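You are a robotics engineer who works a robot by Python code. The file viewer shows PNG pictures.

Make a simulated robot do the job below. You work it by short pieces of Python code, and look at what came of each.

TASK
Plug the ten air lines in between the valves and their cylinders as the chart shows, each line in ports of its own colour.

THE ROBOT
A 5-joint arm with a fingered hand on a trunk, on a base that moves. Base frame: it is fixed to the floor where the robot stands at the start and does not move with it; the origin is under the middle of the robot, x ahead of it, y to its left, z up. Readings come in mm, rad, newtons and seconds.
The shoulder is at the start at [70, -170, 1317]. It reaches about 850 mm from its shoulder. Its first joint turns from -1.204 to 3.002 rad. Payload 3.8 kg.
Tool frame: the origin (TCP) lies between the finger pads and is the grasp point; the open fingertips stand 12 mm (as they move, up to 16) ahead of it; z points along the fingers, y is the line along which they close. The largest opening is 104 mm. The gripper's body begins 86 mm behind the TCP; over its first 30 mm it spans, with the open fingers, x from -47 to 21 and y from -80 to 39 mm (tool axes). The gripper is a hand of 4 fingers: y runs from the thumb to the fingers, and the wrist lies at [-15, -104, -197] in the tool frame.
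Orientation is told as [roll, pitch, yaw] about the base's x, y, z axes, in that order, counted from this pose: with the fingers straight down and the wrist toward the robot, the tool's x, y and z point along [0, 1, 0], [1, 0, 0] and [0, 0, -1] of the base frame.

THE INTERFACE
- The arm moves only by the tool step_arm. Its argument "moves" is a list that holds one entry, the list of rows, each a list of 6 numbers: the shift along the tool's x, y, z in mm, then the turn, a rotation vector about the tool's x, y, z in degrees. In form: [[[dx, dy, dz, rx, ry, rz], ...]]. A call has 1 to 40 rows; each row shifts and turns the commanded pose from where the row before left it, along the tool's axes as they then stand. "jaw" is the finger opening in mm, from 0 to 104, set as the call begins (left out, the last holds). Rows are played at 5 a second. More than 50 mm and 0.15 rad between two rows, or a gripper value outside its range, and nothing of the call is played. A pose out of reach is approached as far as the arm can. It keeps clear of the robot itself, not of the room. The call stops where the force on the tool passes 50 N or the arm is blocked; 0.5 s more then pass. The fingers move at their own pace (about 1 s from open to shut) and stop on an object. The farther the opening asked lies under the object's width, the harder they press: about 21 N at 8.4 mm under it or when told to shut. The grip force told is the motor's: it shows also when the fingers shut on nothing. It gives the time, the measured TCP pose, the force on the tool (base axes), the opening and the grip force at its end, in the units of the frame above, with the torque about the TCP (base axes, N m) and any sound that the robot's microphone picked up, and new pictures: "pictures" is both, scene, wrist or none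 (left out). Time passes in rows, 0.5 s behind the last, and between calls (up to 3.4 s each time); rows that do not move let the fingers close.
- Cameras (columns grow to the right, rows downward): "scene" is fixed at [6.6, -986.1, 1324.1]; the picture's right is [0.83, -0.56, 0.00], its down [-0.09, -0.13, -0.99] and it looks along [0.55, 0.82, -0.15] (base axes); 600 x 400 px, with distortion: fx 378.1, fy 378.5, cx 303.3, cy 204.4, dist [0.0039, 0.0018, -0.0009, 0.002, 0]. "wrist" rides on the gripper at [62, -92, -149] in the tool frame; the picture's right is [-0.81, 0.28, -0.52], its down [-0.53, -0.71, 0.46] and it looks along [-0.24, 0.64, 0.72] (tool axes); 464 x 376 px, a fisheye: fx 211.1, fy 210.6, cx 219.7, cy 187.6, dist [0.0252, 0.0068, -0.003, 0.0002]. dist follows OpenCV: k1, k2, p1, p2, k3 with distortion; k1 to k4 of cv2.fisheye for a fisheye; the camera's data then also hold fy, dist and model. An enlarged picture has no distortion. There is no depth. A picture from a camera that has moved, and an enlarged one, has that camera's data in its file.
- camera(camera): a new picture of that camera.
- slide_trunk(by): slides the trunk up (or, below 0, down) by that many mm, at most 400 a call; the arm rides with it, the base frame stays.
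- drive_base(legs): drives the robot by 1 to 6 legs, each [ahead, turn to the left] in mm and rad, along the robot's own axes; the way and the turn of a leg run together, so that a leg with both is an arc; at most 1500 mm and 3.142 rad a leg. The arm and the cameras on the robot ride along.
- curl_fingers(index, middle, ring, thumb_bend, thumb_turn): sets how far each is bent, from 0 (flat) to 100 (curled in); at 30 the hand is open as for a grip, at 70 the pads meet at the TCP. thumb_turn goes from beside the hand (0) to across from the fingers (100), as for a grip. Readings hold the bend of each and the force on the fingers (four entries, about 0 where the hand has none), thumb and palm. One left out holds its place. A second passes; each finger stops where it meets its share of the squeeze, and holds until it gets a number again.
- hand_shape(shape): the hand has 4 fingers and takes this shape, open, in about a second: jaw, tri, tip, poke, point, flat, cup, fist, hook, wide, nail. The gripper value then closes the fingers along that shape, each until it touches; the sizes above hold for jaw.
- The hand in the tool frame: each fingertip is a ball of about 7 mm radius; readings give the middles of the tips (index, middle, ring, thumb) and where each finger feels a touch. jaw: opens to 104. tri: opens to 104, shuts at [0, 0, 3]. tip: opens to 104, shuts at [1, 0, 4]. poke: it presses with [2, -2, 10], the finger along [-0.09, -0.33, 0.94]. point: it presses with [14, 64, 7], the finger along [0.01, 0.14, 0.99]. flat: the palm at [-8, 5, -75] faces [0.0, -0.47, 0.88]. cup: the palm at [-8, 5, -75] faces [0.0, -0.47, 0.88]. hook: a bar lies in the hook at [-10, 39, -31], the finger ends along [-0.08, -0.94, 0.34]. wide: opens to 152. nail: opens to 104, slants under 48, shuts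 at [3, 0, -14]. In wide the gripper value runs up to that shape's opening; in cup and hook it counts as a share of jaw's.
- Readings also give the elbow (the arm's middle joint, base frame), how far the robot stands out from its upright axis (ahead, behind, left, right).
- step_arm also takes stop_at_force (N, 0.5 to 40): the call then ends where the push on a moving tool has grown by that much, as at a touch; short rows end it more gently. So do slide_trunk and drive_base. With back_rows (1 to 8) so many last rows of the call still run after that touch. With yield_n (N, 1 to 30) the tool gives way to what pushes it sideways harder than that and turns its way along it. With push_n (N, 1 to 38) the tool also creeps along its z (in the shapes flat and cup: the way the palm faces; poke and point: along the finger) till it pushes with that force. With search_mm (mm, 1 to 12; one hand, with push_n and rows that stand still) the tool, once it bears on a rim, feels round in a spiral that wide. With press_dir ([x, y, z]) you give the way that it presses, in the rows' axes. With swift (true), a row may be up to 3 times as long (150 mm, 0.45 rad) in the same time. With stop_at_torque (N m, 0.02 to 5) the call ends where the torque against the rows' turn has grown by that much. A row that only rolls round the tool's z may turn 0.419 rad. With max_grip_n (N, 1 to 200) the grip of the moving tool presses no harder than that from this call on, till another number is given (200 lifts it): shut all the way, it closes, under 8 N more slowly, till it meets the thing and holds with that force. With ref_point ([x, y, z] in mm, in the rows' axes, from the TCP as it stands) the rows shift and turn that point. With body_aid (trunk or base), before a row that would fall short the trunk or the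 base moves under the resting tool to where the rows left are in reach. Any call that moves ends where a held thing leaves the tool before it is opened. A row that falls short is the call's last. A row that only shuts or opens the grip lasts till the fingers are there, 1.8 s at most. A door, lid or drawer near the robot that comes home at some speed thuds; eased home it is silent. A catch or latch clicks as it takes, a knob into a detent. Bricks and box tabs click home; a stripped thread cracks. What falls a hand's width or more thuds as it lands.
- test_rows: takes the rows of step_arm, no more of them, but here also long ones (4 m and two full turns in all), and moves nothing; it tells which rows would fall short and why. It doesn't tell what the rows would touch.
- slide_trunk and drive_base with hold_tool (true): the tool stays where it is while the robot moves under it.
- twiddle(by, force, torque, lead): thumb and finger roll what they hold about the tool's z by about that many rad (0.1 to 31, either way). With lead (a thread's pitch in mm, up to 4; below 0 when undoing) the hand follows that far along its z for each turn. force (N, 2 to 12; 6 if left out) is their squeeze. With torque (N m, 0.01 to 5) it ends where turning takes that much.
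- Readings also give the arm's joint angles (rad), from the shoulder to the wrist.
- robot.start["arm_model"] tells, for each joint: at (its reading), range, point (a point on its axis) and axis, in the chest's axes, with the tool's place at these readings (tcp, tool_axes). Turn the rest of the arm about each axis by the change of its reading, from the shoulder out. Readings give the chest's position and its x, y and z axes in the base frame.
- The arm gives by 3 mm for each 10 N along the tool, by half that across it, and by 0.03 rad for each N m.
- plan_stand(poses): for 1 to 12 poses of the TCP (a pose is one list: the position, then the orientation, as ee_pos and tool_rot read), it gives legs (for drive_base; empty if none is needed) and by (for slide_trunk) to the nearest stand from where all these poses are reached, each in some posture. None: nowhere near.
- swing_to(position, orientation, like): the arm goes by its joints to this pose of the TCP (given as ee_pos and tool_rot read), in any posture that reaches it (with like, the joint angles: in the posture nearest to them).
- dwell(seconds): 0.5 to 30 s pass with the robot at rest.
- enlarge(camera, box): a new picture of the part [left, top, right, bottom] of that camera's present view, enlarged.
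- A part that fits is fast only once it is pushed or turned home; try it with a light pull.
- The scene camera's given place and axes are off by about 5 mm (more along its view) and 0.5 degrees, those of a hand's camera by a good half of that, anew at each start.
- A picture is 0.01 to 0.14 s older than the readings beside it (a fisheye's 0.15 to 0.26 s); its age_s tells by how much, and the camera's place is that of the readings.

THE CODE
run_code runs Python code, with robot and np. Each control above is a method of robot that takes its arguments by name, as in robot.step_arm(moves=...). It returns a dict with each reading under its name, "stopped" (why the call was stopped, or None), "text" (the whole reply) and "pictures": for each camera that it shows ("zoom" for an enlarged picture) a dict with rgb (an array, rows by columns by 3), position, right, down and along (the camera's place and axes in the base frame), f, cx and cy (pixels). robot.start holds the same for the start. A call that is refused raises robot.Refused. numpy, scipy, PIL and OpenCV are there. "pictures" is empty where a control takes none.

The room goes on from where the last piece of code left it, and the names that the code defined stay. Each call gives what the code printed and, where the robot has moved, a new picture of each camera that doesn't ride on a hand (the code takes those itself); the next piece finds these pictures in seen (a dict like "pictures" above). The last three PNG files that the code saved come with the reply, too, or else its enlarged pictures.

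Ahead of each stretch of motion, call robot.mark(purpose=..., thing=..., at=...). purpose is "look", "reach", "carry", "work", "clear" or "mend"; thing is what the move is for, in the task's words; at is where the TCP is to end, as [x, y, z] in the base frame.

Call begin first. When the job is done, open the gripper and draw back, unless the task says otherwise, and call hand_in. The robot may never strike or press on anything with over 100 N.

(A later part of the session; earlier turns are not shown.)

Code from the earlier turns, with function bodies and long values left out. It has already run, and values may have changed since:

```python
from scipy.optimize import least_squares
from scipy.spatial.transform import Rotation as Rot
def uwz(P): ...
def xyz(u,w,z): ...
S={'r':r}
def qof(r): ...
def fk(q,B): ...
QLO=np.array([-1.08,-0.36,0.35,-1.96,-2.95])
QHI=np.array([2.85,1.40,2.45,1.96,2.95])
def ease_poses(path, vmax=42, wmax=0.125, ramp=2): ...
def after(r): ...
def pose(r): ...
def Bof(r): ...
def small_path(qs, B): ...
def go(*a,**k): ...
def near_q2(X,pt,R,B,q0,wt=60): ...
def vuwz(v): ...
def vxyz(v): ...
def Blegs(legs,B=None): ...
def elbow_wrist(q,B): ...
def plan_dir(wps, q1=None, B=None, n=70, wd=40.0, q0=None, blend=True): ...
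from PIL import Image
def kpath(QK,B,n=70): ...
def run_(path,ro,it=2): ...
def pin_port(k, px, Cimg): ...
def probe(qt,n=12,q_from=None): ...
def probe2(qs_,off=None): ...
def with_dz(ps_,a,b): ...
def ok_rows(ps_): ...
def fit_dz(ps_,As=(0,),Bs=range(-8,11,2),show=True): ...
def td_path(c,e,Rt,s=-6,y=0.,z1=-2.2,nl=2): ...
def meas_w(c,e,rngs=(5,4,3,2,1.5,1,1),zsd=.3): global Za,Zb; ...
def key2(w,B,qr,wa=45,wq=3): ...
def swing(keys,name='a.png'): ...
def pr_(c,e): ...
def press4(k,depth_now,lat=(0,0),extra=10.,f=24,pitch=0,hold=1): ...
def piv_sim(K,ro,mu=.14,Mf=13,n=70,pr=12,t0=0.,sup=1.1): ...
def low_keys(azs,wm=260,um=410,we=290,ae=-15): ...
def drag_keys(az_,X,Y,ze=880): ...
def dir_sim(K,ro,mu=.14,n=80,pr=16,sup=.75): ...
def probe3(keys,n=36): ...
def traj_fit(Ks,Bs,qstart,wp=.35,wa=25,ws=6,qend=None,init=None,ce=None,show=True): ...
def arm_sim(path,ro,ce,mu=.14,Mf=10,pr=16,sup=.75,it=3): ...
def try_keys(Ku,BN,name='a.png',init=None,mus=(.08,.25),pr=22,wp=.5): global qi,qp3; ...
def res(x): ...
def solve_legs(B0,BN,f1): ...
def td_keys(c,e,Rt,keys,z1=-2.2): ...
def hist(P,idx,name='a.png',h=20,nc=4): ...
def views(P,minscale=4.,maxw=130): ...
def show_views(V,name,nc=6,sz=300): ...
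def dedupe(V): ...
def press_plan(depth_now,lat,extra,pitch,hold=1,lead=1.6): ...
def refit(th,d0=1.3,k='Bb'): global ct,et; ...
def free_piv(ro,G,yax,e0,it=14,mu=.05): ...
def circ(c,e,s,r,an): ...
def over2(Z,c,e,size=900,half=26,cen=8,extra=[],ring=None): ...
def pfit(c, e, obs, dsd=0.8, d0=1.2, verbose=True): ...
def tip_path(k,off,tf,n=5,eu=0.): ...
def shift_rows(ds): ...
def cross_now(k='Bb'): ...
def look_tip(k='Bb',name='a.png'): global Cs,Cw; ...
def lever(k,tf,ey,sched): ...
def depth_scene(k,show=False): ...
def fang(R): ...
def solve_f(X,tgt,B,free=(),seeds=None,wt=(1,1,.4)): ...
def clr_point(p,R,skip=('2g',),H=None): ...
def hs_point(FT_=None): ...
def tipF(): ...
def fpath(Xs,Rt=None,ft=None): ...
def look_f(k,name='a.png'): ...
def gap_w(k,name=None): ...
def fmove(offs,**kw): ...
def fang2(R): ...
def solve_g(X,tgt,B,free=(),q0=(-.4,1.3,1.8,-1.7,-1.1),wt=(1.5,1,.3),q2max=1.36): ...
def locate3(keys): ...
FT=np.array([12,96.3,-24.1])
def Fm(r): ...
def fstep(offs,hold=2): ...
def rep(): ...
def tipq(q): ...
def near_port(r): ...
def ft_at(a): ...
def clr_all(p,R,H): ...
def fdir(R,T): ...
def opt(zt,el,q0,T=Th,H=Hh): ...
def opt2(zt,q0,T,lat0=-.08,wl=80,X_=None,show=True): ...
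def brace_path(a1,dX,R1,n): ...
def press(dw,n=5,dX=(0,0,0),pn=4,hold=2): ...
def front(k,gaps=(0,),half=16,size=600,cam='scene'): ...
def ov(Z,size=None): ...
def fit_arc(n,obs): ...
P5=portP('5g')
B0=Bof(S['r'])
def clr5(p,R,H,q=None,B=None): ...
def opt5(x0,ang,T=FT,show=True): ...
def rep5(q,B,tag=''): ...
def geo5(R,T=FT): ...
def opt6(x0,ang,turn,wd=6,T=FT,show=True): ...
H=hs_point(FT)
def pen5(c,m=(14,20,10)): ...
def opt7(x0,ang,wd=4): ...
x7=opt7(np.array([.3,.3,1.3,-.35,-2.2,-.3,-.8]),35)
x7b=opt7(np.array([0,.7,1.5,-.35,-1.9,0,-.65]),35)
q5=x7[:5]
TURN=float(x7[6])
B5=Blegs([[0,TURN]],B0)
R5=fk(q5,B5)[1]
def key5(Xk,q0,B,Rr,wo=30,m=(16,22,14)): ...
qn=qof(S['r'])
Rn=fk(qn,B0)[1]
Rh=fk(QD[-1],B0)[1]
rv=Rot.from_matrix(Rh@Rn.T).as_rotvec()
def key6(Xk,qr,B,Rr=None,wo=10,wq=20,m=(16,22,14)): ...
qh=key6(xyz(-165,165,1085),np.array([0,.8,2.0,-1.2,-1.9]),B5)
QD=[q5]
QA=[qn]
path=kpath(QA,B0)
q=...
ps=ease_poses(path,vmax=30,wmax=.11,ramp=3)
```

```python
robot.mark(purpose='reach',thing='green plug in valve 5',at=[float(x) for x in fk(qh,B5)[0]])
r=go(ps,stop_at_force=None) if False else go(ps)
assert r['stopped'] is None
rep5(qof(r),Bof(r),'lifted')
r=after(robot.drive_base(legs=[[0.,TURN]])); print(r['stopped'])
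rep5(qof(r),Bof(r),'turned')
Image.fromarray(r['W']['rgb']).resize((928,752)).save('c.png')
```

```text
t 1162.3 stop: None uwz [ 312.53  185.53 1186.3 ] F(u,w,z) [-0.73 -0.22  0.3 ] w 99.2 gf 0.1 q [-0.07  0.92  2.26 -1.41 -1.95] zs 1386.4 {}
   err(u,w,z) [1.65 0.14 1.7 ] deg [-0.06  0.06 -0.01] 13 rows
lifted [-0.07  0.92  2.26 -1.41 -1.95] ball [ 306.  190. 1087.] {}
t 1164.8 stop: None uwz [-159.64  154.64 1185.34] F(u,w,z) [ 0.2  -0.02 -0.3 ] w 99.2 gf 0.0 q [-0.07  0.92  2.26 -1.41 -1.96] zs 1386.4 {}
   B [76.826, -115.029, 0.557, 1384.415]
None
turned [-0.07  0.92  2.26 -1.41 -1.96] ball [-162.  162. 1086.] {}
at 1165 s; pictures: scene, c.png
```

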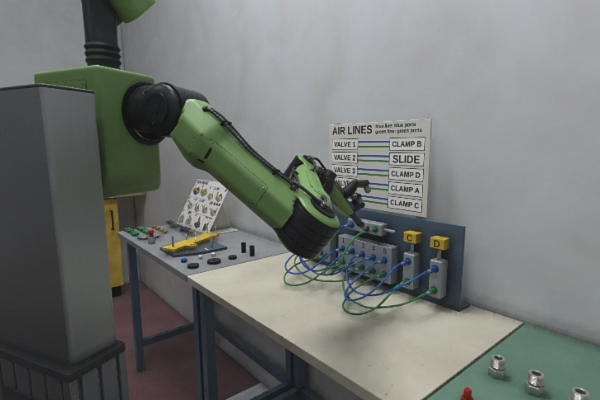

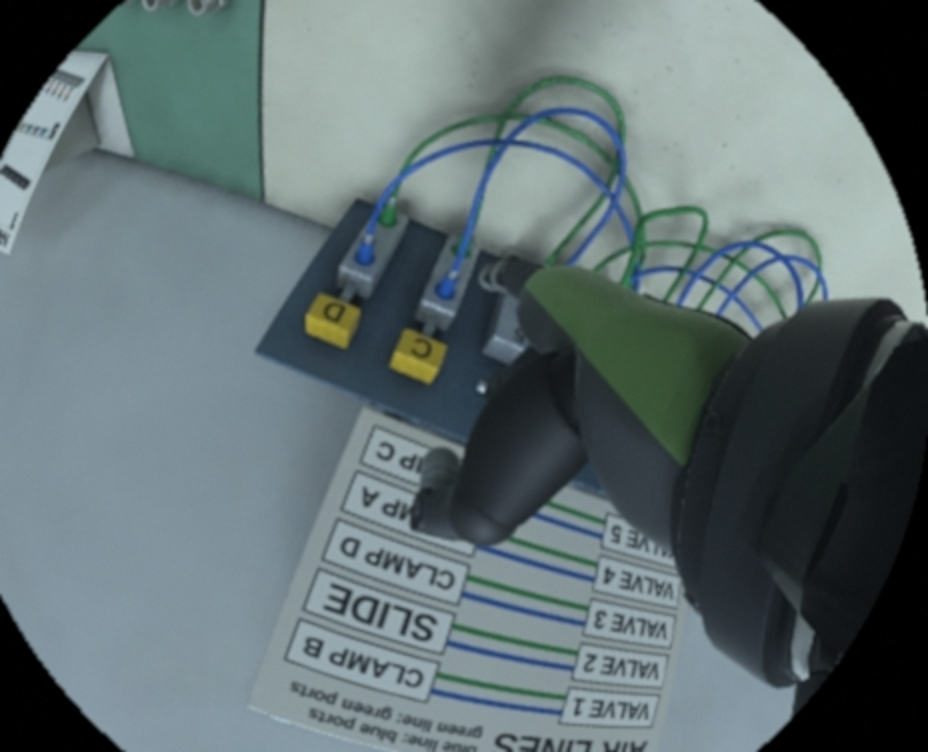

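```python
locate3(['Cb','Db','Dg','Cg'])
r=S['r']; B5=Bof(r); print(np.round(B5,3),'elbow',np.round(uwz(np.array(r['elbow']))))
q5=key6(P5+vxyz((-5,41,8)),q5,B5,R5,wo=60,wq=2); R5=fk(q5,B5)[1]; rep5(q5,B5,'final'); print(geo5(R5)); qh=qof(r)
QD=[]
for o,s in [((-14,58,27),.14),((-36,95,66),.42),((-58,133,125),.75)]:
    q=key6(P5+vxyz(o),q5+(qh-q5)*s,B5,R5,wo=30*(1-s)); QD.append(q)
path=kpath([qh]+QD[::-1],B5)
for q in plan_dir.Q[5::8]: rep5(q,B5); 
print('elbow',[np.round(uwz(elbow_wrist(q,B5)[2])).tolist() for q in (qh,QD[0],q5)])
ps=ease_poses(path,vmax=24,wmax=.09,ramp=3); print(len(ps),ok_rows(ps))
```

```text
locate3 ['Cb', 'Db', 'Dg', 'Cg'] corr [-2.8  0.7 -0.2] [0.43 0.27 0.18 0.23]
[  76.36 -117.98    0.56 1384.01] elbow [-323.  526. 1177.]
final [ 0.07  0.57  1.37 -0.23 -1.93] ball [-97.  41. 914.] {'5gCg': (20, 3), '5bCb': (13, 3), '2gSg': (21, 25)}
(np.float64(34.99224818584831), np.float64(-34.115080028595756), np.float64(-0.010600125377157587))
 [-0.08  0.9   2.21 -1.35 -1.95] ball [-162.  156. 1071.] {}
 [-0.08  0.86  2.14 -1.24 -1.94] ball [-156.  144. 1050.] {}
 [-0.08  0.83  2.06 -1.13 -1.92] ball [-149.  132. 1029.] {}
 [-0.08  0.8   1.98 -1.01 -1.91] ball [-142.  118. 1011.] {}
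 [-0.08  0.78  1.9  -0.87 -1.89] ball [-135.  106.  994.] {}
 [-0.08  0.75  1.81 -0.73 -1.87] ball [-128.   96.  974.] {}
 [-0.07  0.72  1.71 -0.59 -1.86] ball [-122.   85.  956.] {'2gSg': (20, 21)}
 [-0.05  0.68  1.61 -0.43 -1.84] ball [-115.   71.  944.] {'5bCb': (18, 0), '2gSg': (19, 21)}
 [-0.02  0.65  1.49 -0.27 -1.83] ball [-106.   58.  933.] {'5b': (21, 0), '5bCb': (12, 0), '2gSg': (20, 25)}
elbow [[-325.0, 527.0, 1177.0], [-262.0, 545.0, 1113.0], [-232.0, 533.0, 1102.0]]
12 True
at 1165 s; pictures: scene, 3633_zoom.png, 3634_zoom.png, 3635_zoom.png
```

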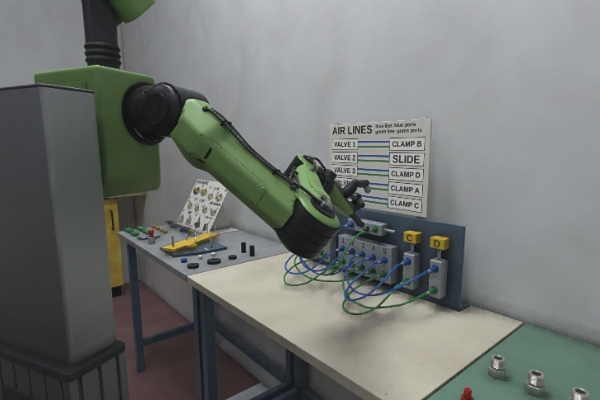

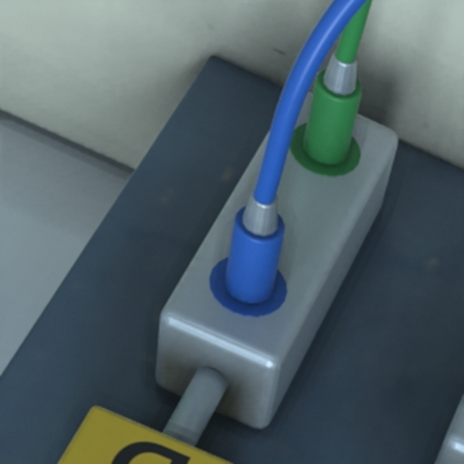

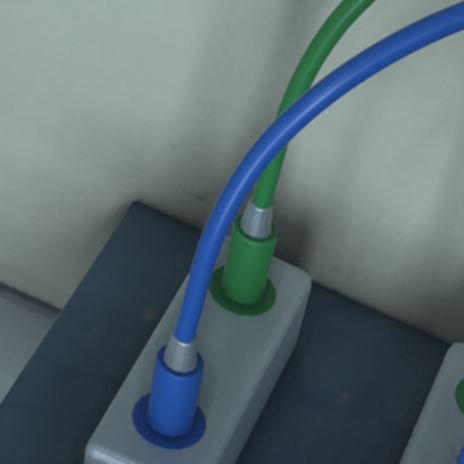

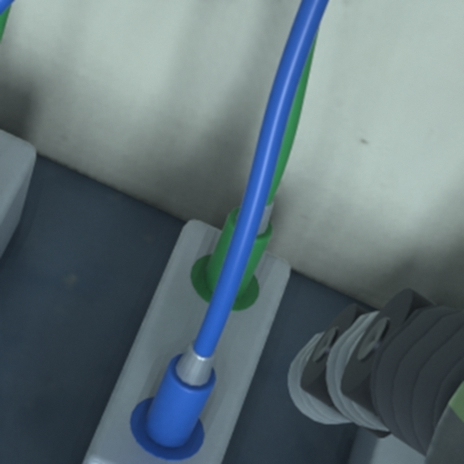

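```python
robot.mark(purpose='reach',thing='green plug in valve 5',at=[float(x) for x in path[-1][0]])
r=go(ps); after(r); P=P5; rep()
look_f('5g','a.png'); Image.fromarray(r['W']['rgb']).resize((928,752)).save('c.png')
```

```text
t 1167.6 stop: None uwz [-146.57   61.53 1025.63] F(u,w,z) [-0.24  0.53  0.4 ] w 99.2 gf 0.1 q [-0.02  0.65  1.5  -0.27 -1.83] zs 1386.4 {}
   err(u,w,z) [5.39 0.35 3.39] deg [0.28 0.01 0.09] 12 rows
t 1167.6 stop: None uwz [-146.57   61.53 1025.63] F(u,w,z) [-0.24  0.53  0.4 ] w 99.2 gf 0.1 q [-0.02  0.65  1.5  -0.27 -1.83] zs 1386.4 {}
   B [75.659, -114.571, 0.557, 1385.842]
   ball [-8.7 57.9 30.6] rigid [-8.7 58.3 30.4] touchdir None meanF None
at 1168 s; pictures: scene, a.png, c.png
```

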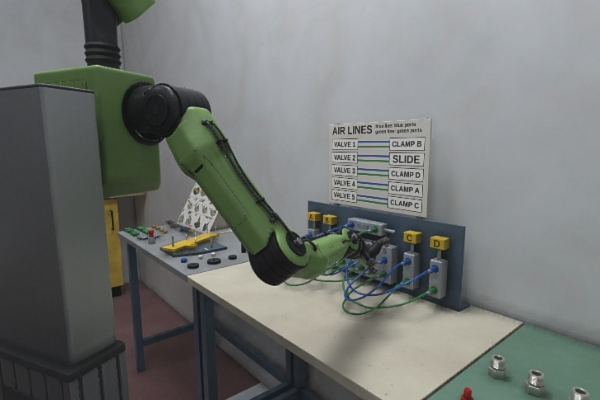

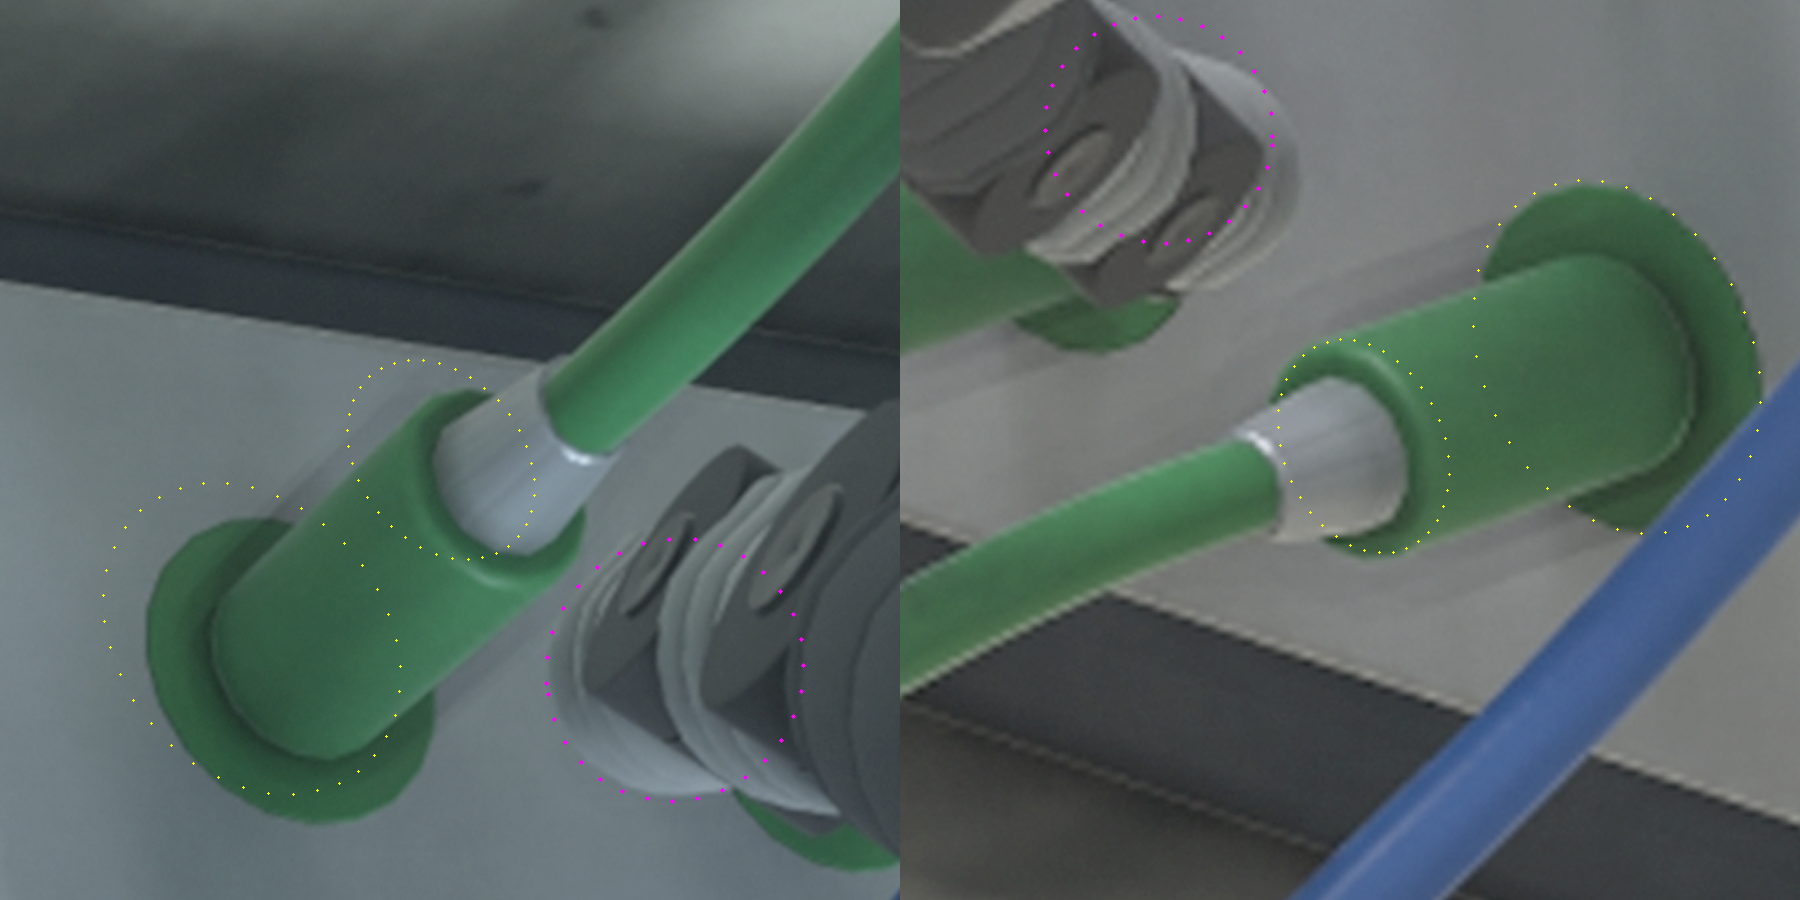

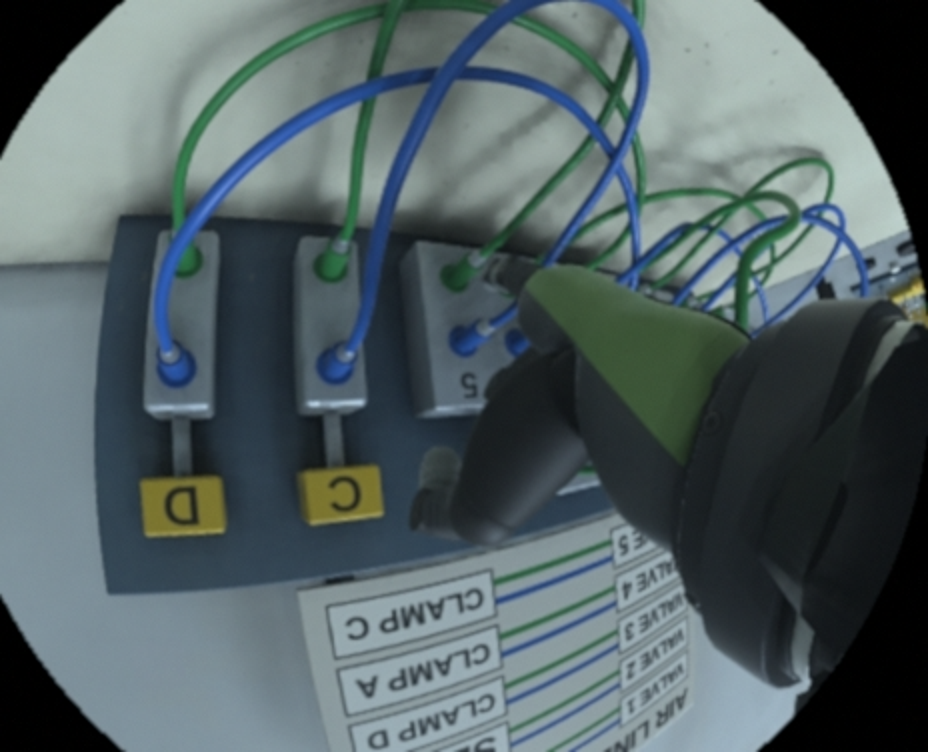

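```python
locate3(['5g','5b','Cb','Cg','Db']); rep(); print(gap_w('5g'),np.round(depth_scene('5g')[:2],2))
look_f('5g','a.png')
Image.fromarray(np.hstack([front('5g',(0,1.5)),front('5g',(0,1.5),cam='wrist')])).save('b.png')
p,R=pose(S['r']); print([np.round(vuwz(R[:,i]),2) for i in range(3)],geo5(R))
```

```text
locate3 ['5g', 'Db'] corr [-2.3 -0.8 -0.2] [0.27 0.26]
   ball [-11.6  57.2  29.3] rigid [-11.6  57.6  29.1] touchdir None meanF None
[ 0.56 -0.54  0.04] [1.57 0.02]
[array([-0.83, -0.02, -0.56]), array([ 0.54, -0.27, -0.8 ]), array([-0.14, -0.96,  0.24])] (np.float64(35.79023843478529), np.float64(-35.391261836511475), np.float64(-0.01984245855637378))
at 1168 s; pictures: a.png, b.png
```

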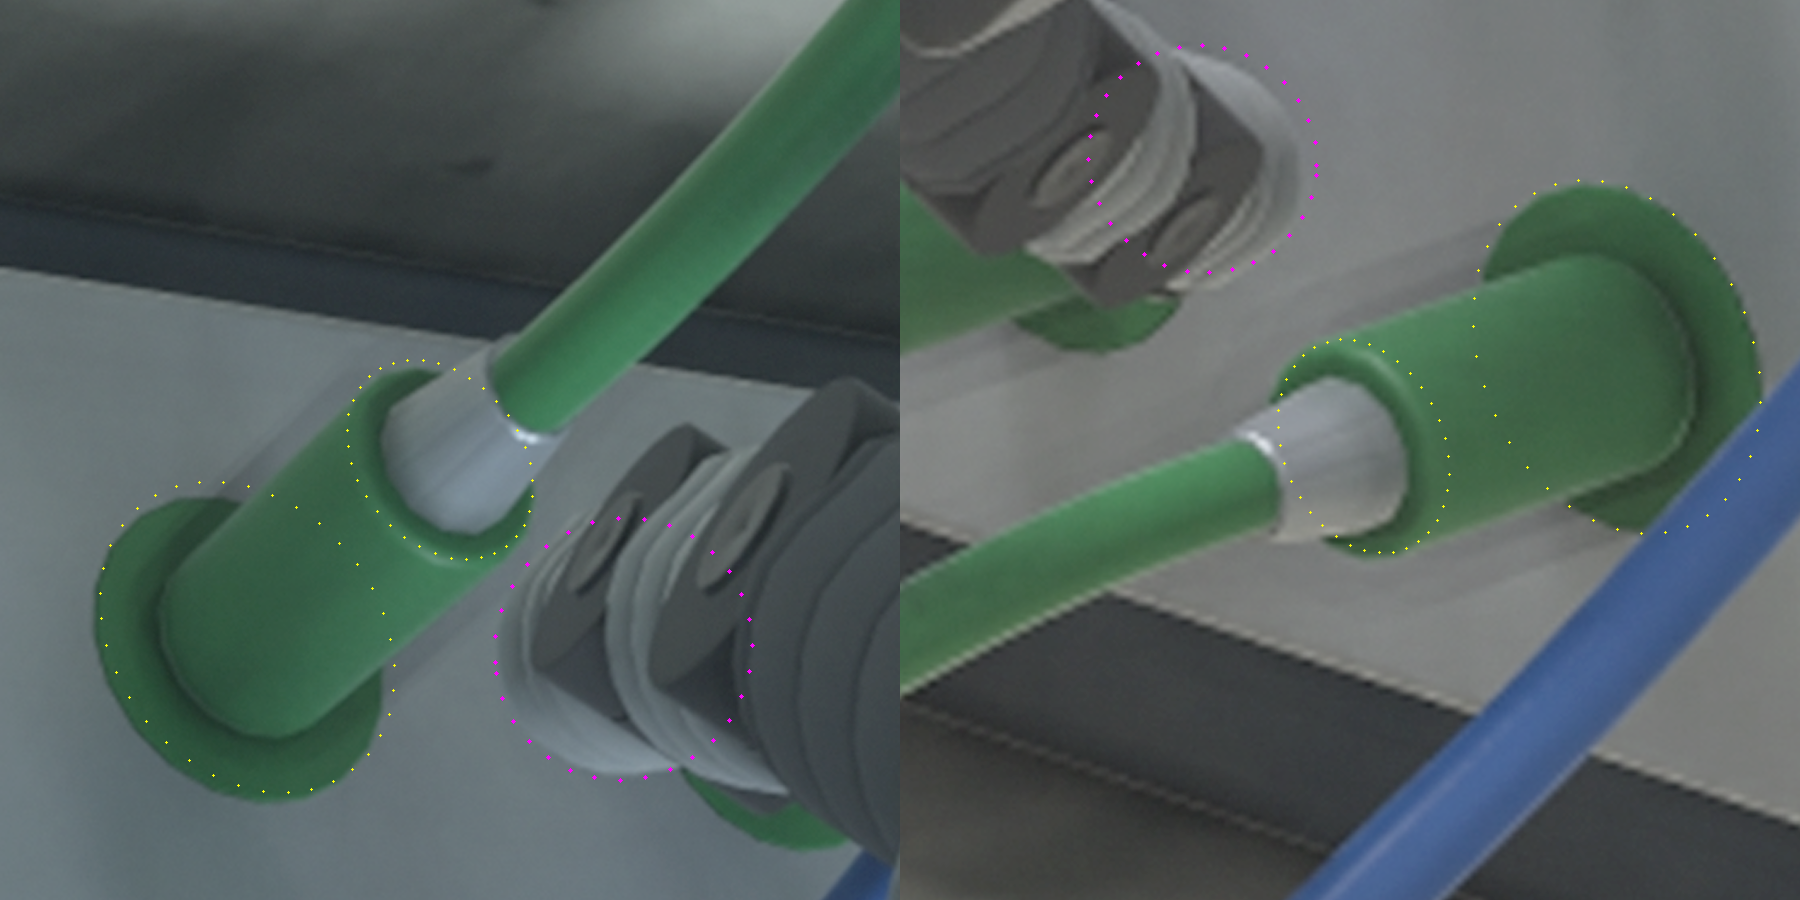

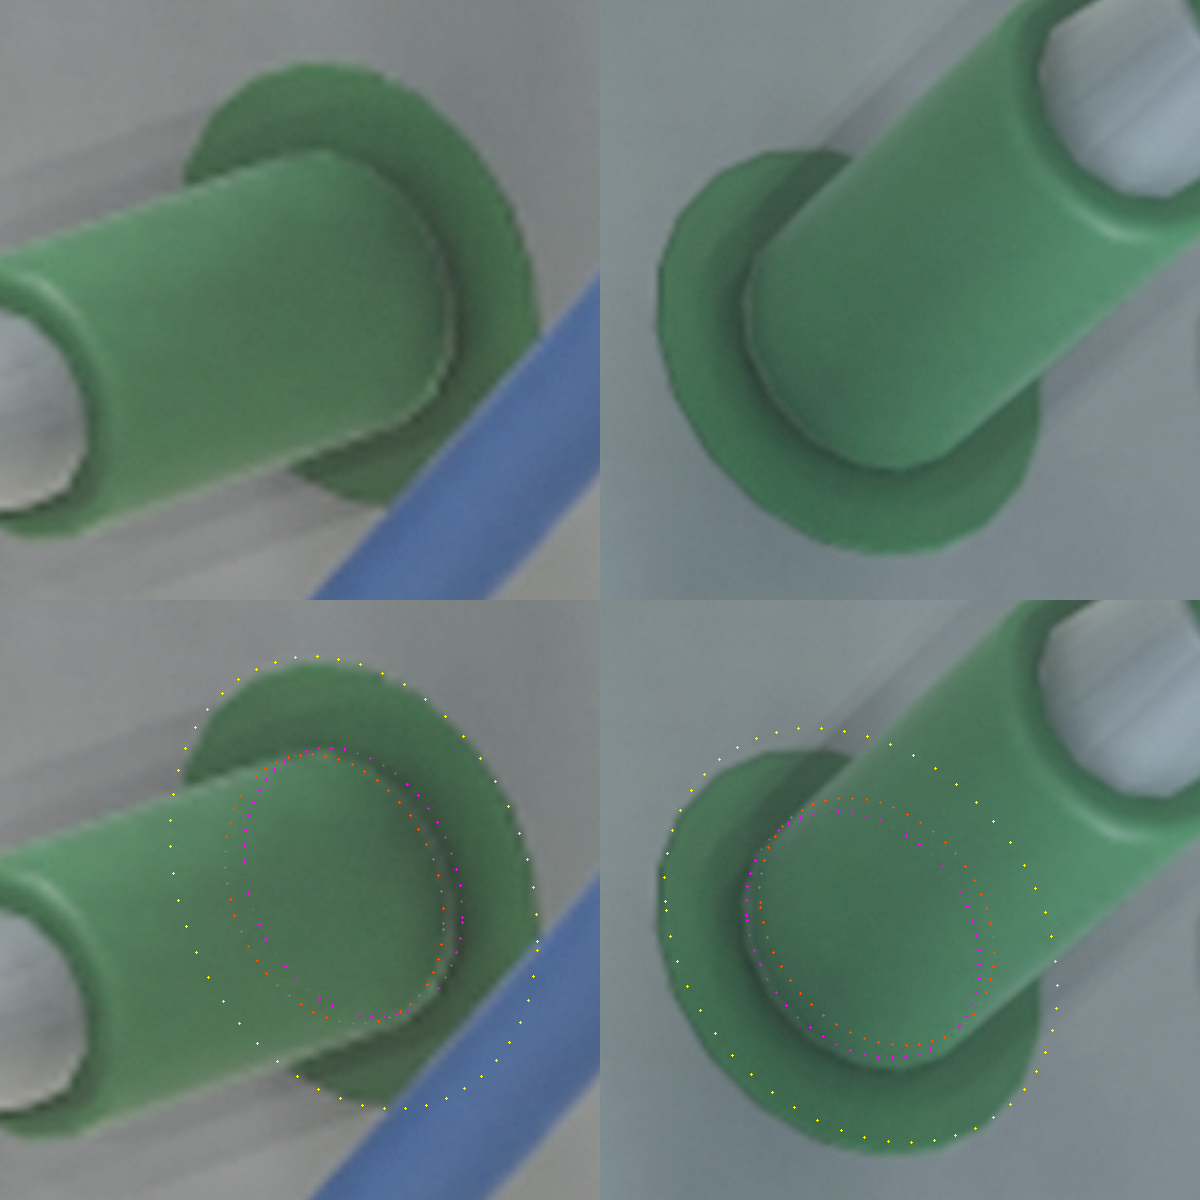

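```python
robot.mark(purpose='reach',thing='green plug in valve 5',at=[float(x) for x in pose(S['r'])[0]+vxyz([4.9,-13.5,-19.5])])
D=np.array([4.9,-13.5,-19.5]); r,F=fstep([D*f for f in (.12,.36,.64,.88,1.)],hold=0); locate3(['5g','Cg','Db','Dg']); rep()
look_f('5g','a.png')
```

```text
F [-0.4 -0.2  0.3] ff 0.0 tip [11.9, 96.3, -23.7] touch None  
   locate3 ['5g', 'Cg'] corr [  4.6 -10.   -5. ] [0.68 0.78]
   ball [-0.9 33.3  3.9] rigid [-0.9 33.7  3.8] touchdir None meanF None
at 1169 s; pictures: scene, a.png
```

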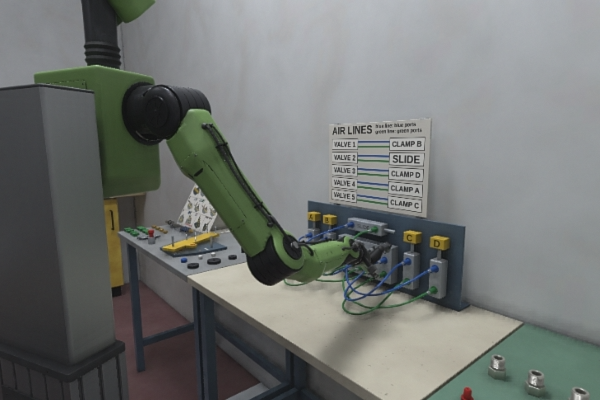

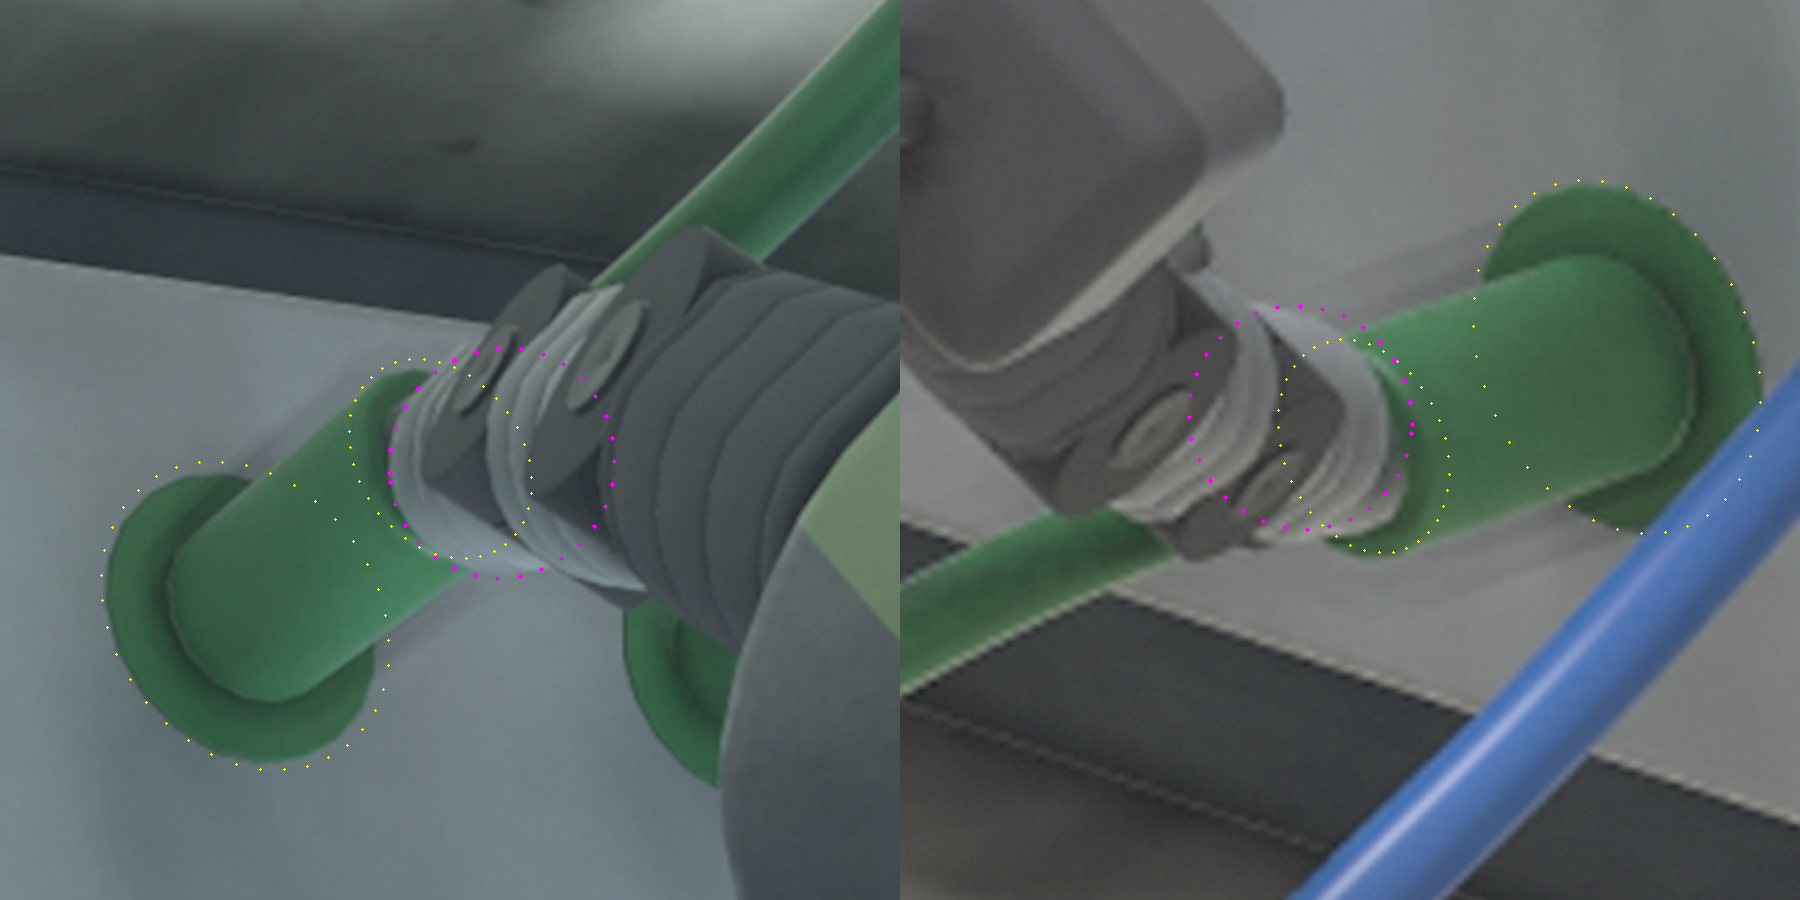

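```python
S['r'].pop('corr',None); rep()
p,R=pose(S['r']); rad=R.T@vxyz([np.sin(np.radians(35)),0,-np.cos(np.radians(35))]); print(np.round(rad,2))
robot.mark(purpose='work',thing='green plug in valve 5',at=[float(x) for x in p+vxyz([1.5,-9,-2])])
def press5(dw,n=5,dX=(0,0,0),pn=3,hold=2,**kw):
    r=S['r']; T0=np.array(r['fingertips'][0]); B=Bof(r); q=qof(r); p,R=fk(q,B); X0=p+R@T0; qs=[]
    for i in range(1,n+1):
        q=near_q2(X0+vxyz(np.array(dX)+[0,-dw,0])*i/n,T0,R,B,q); qs.append(q)
    ps=small_path(qs,B); c=clr5(*ps[-1],hs_point(T0)); print({k:(int(v.min()),int(v.argmin())) for k,v in c.items() if v.min()<12})
    r=go(ps+[ps[-1]]*hold,quiet=True,push_n=pn,press_dir=[float(x) for x in rad],**kw); print(r['stopped'],r.get('heard'),np.round(Fm(r),1),r['finger forces'],r['fingertips'][0]); rep(); return r
r=press5(1,n=2,dX=(.9,0,-1.3),pn=2.5,hold=3)
look_f('5g','a.png')
```

```text
ball [-5.4 43.4  9. ] rigid [-5.5 43.8  8.8] touchdir None meanF None
[-0.03  0.96 -0.28]
{}
None None [-0.9  0.2  0.8] [0.0, 0.0, 0.1, 0.1, 0.0, 0.0] [11.9, 96.3, -23.7]
   ball [-2.3 43.6  4.8] rigid [-2.4 44.   4.6] touchdir None meanF [-0.8  0.4  0.8]
at 1170 s; pictures: scene, a.png
```

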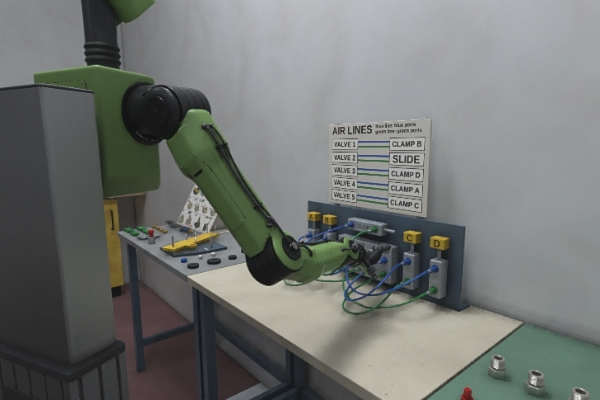

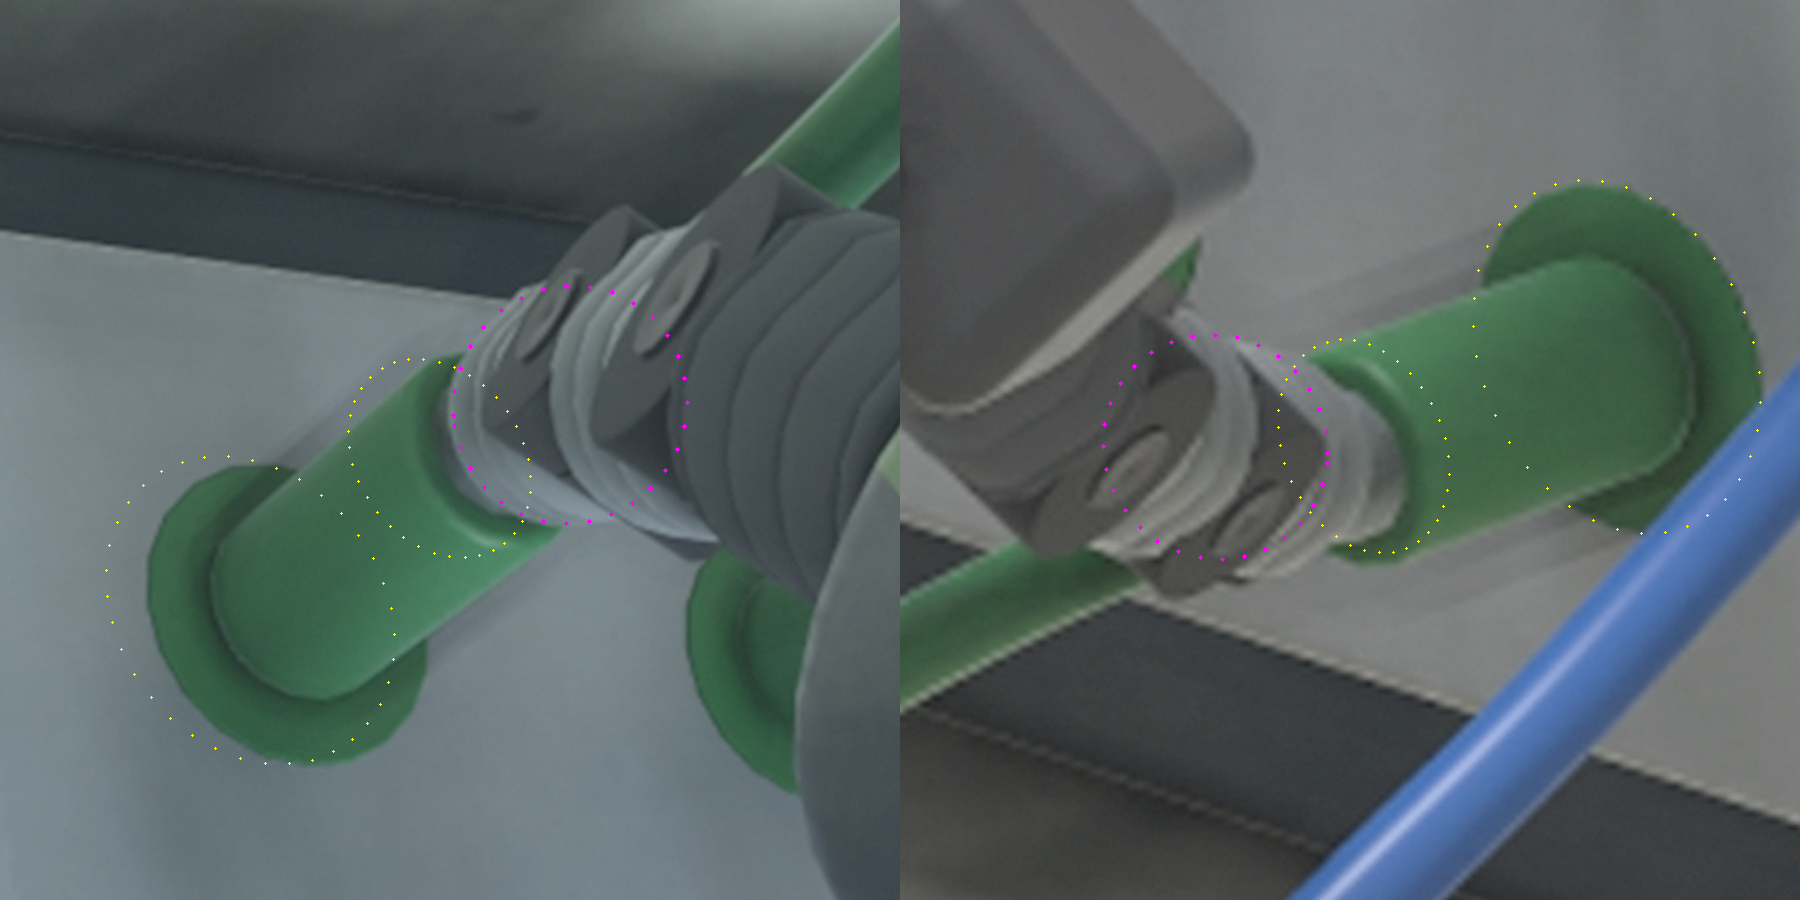

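```python
r=press5(8,n=5,dX=(0,0,0),pn=2.5,hold=2)
look_f('5g','a.png')
```

```text
{}
None None [-2.   5.2  2.4] [0.0, 0.0, 0.1, 0.0, 0.0, 0.1] [11.5, 96.3, -24.9]
   ball [-2.  42.9  4.2] rigid [-2.6 42.1  4.1] touchdir None meanF [-2.1  4.7  3.1]
at 1172 s; pictures: scene, a.png
```

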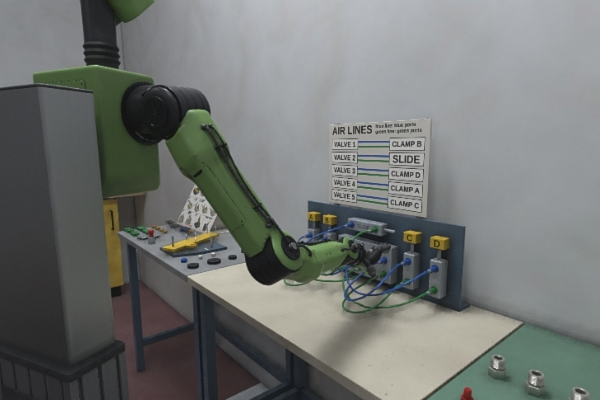

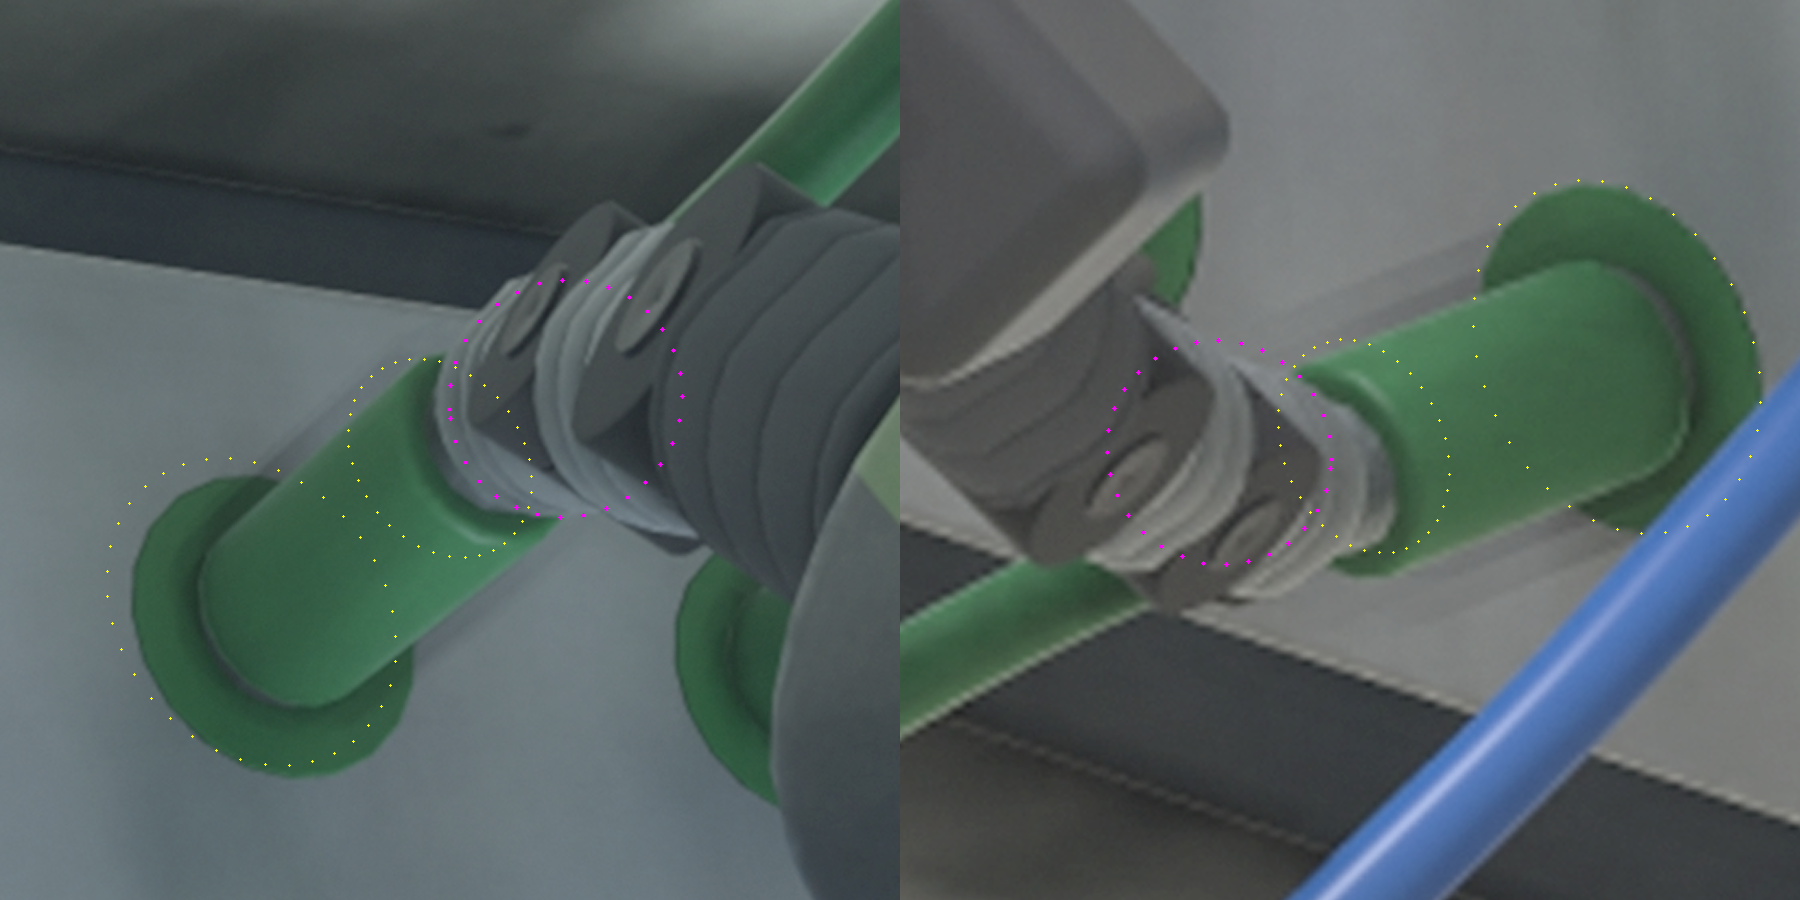

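```python
r=press5(8,n=5,dX=(-.6,0,.8),pn=2,hold=2)
look_f('5g','a.png')
```

```text
{}
None None [-1.   7.2  1.4] [5.4, 0.0, 0.1, 0.1, 0.0, 0.0] [11.0, 95.9, -24.7]
   ball [-2.2 40.3  5.3] rigid [-3.  39.6  4.5] touchdir [ 5.3 -3.5 -5.5] meanF [-2.1  6.9  1.4]
at 1174 s; pictures: scene, a.png
```

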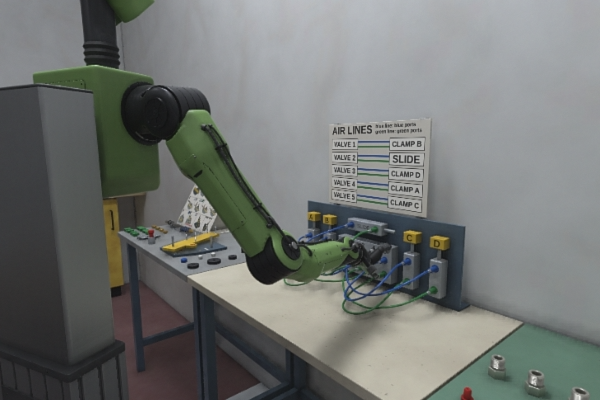

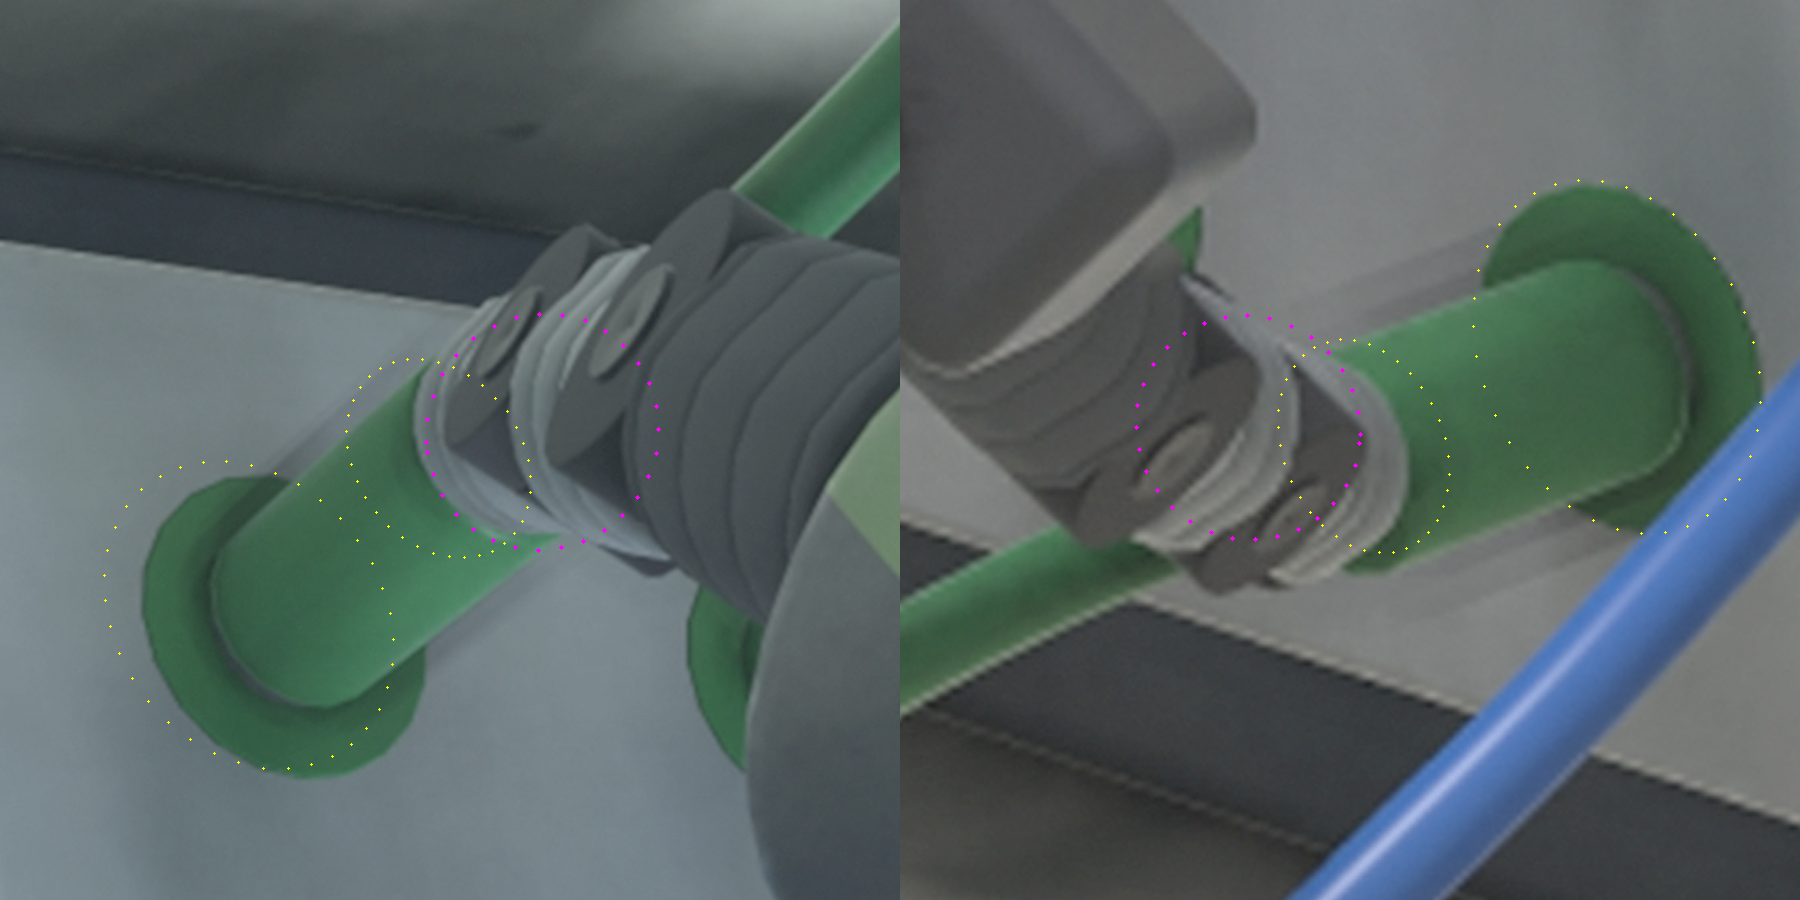

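```python
r,F=fstep([(0,-2,0),(0,-4,0),(0,-6,0),(0,-7.5,0)],hold=3); rep(); print(np.round(qof(r),3))
look_f('5g','a.png')
```

```text
F [-5.8  8.6  6.3] ff 13.0 tip [11.8, 97.8, -27.0] touch [10.6, 104.8, -26.9]  
   ball [-1.6 38.7  4.4] rigid [-2.9 36.4  6.2] touchdir [ 4.6 -2.1 -5. ] meanF [-3.9  9.9  3.1]
[ 0.1   0.56  1.32 -0.22 -1.96]
at 1176 s; pictures: scene, a.png
```

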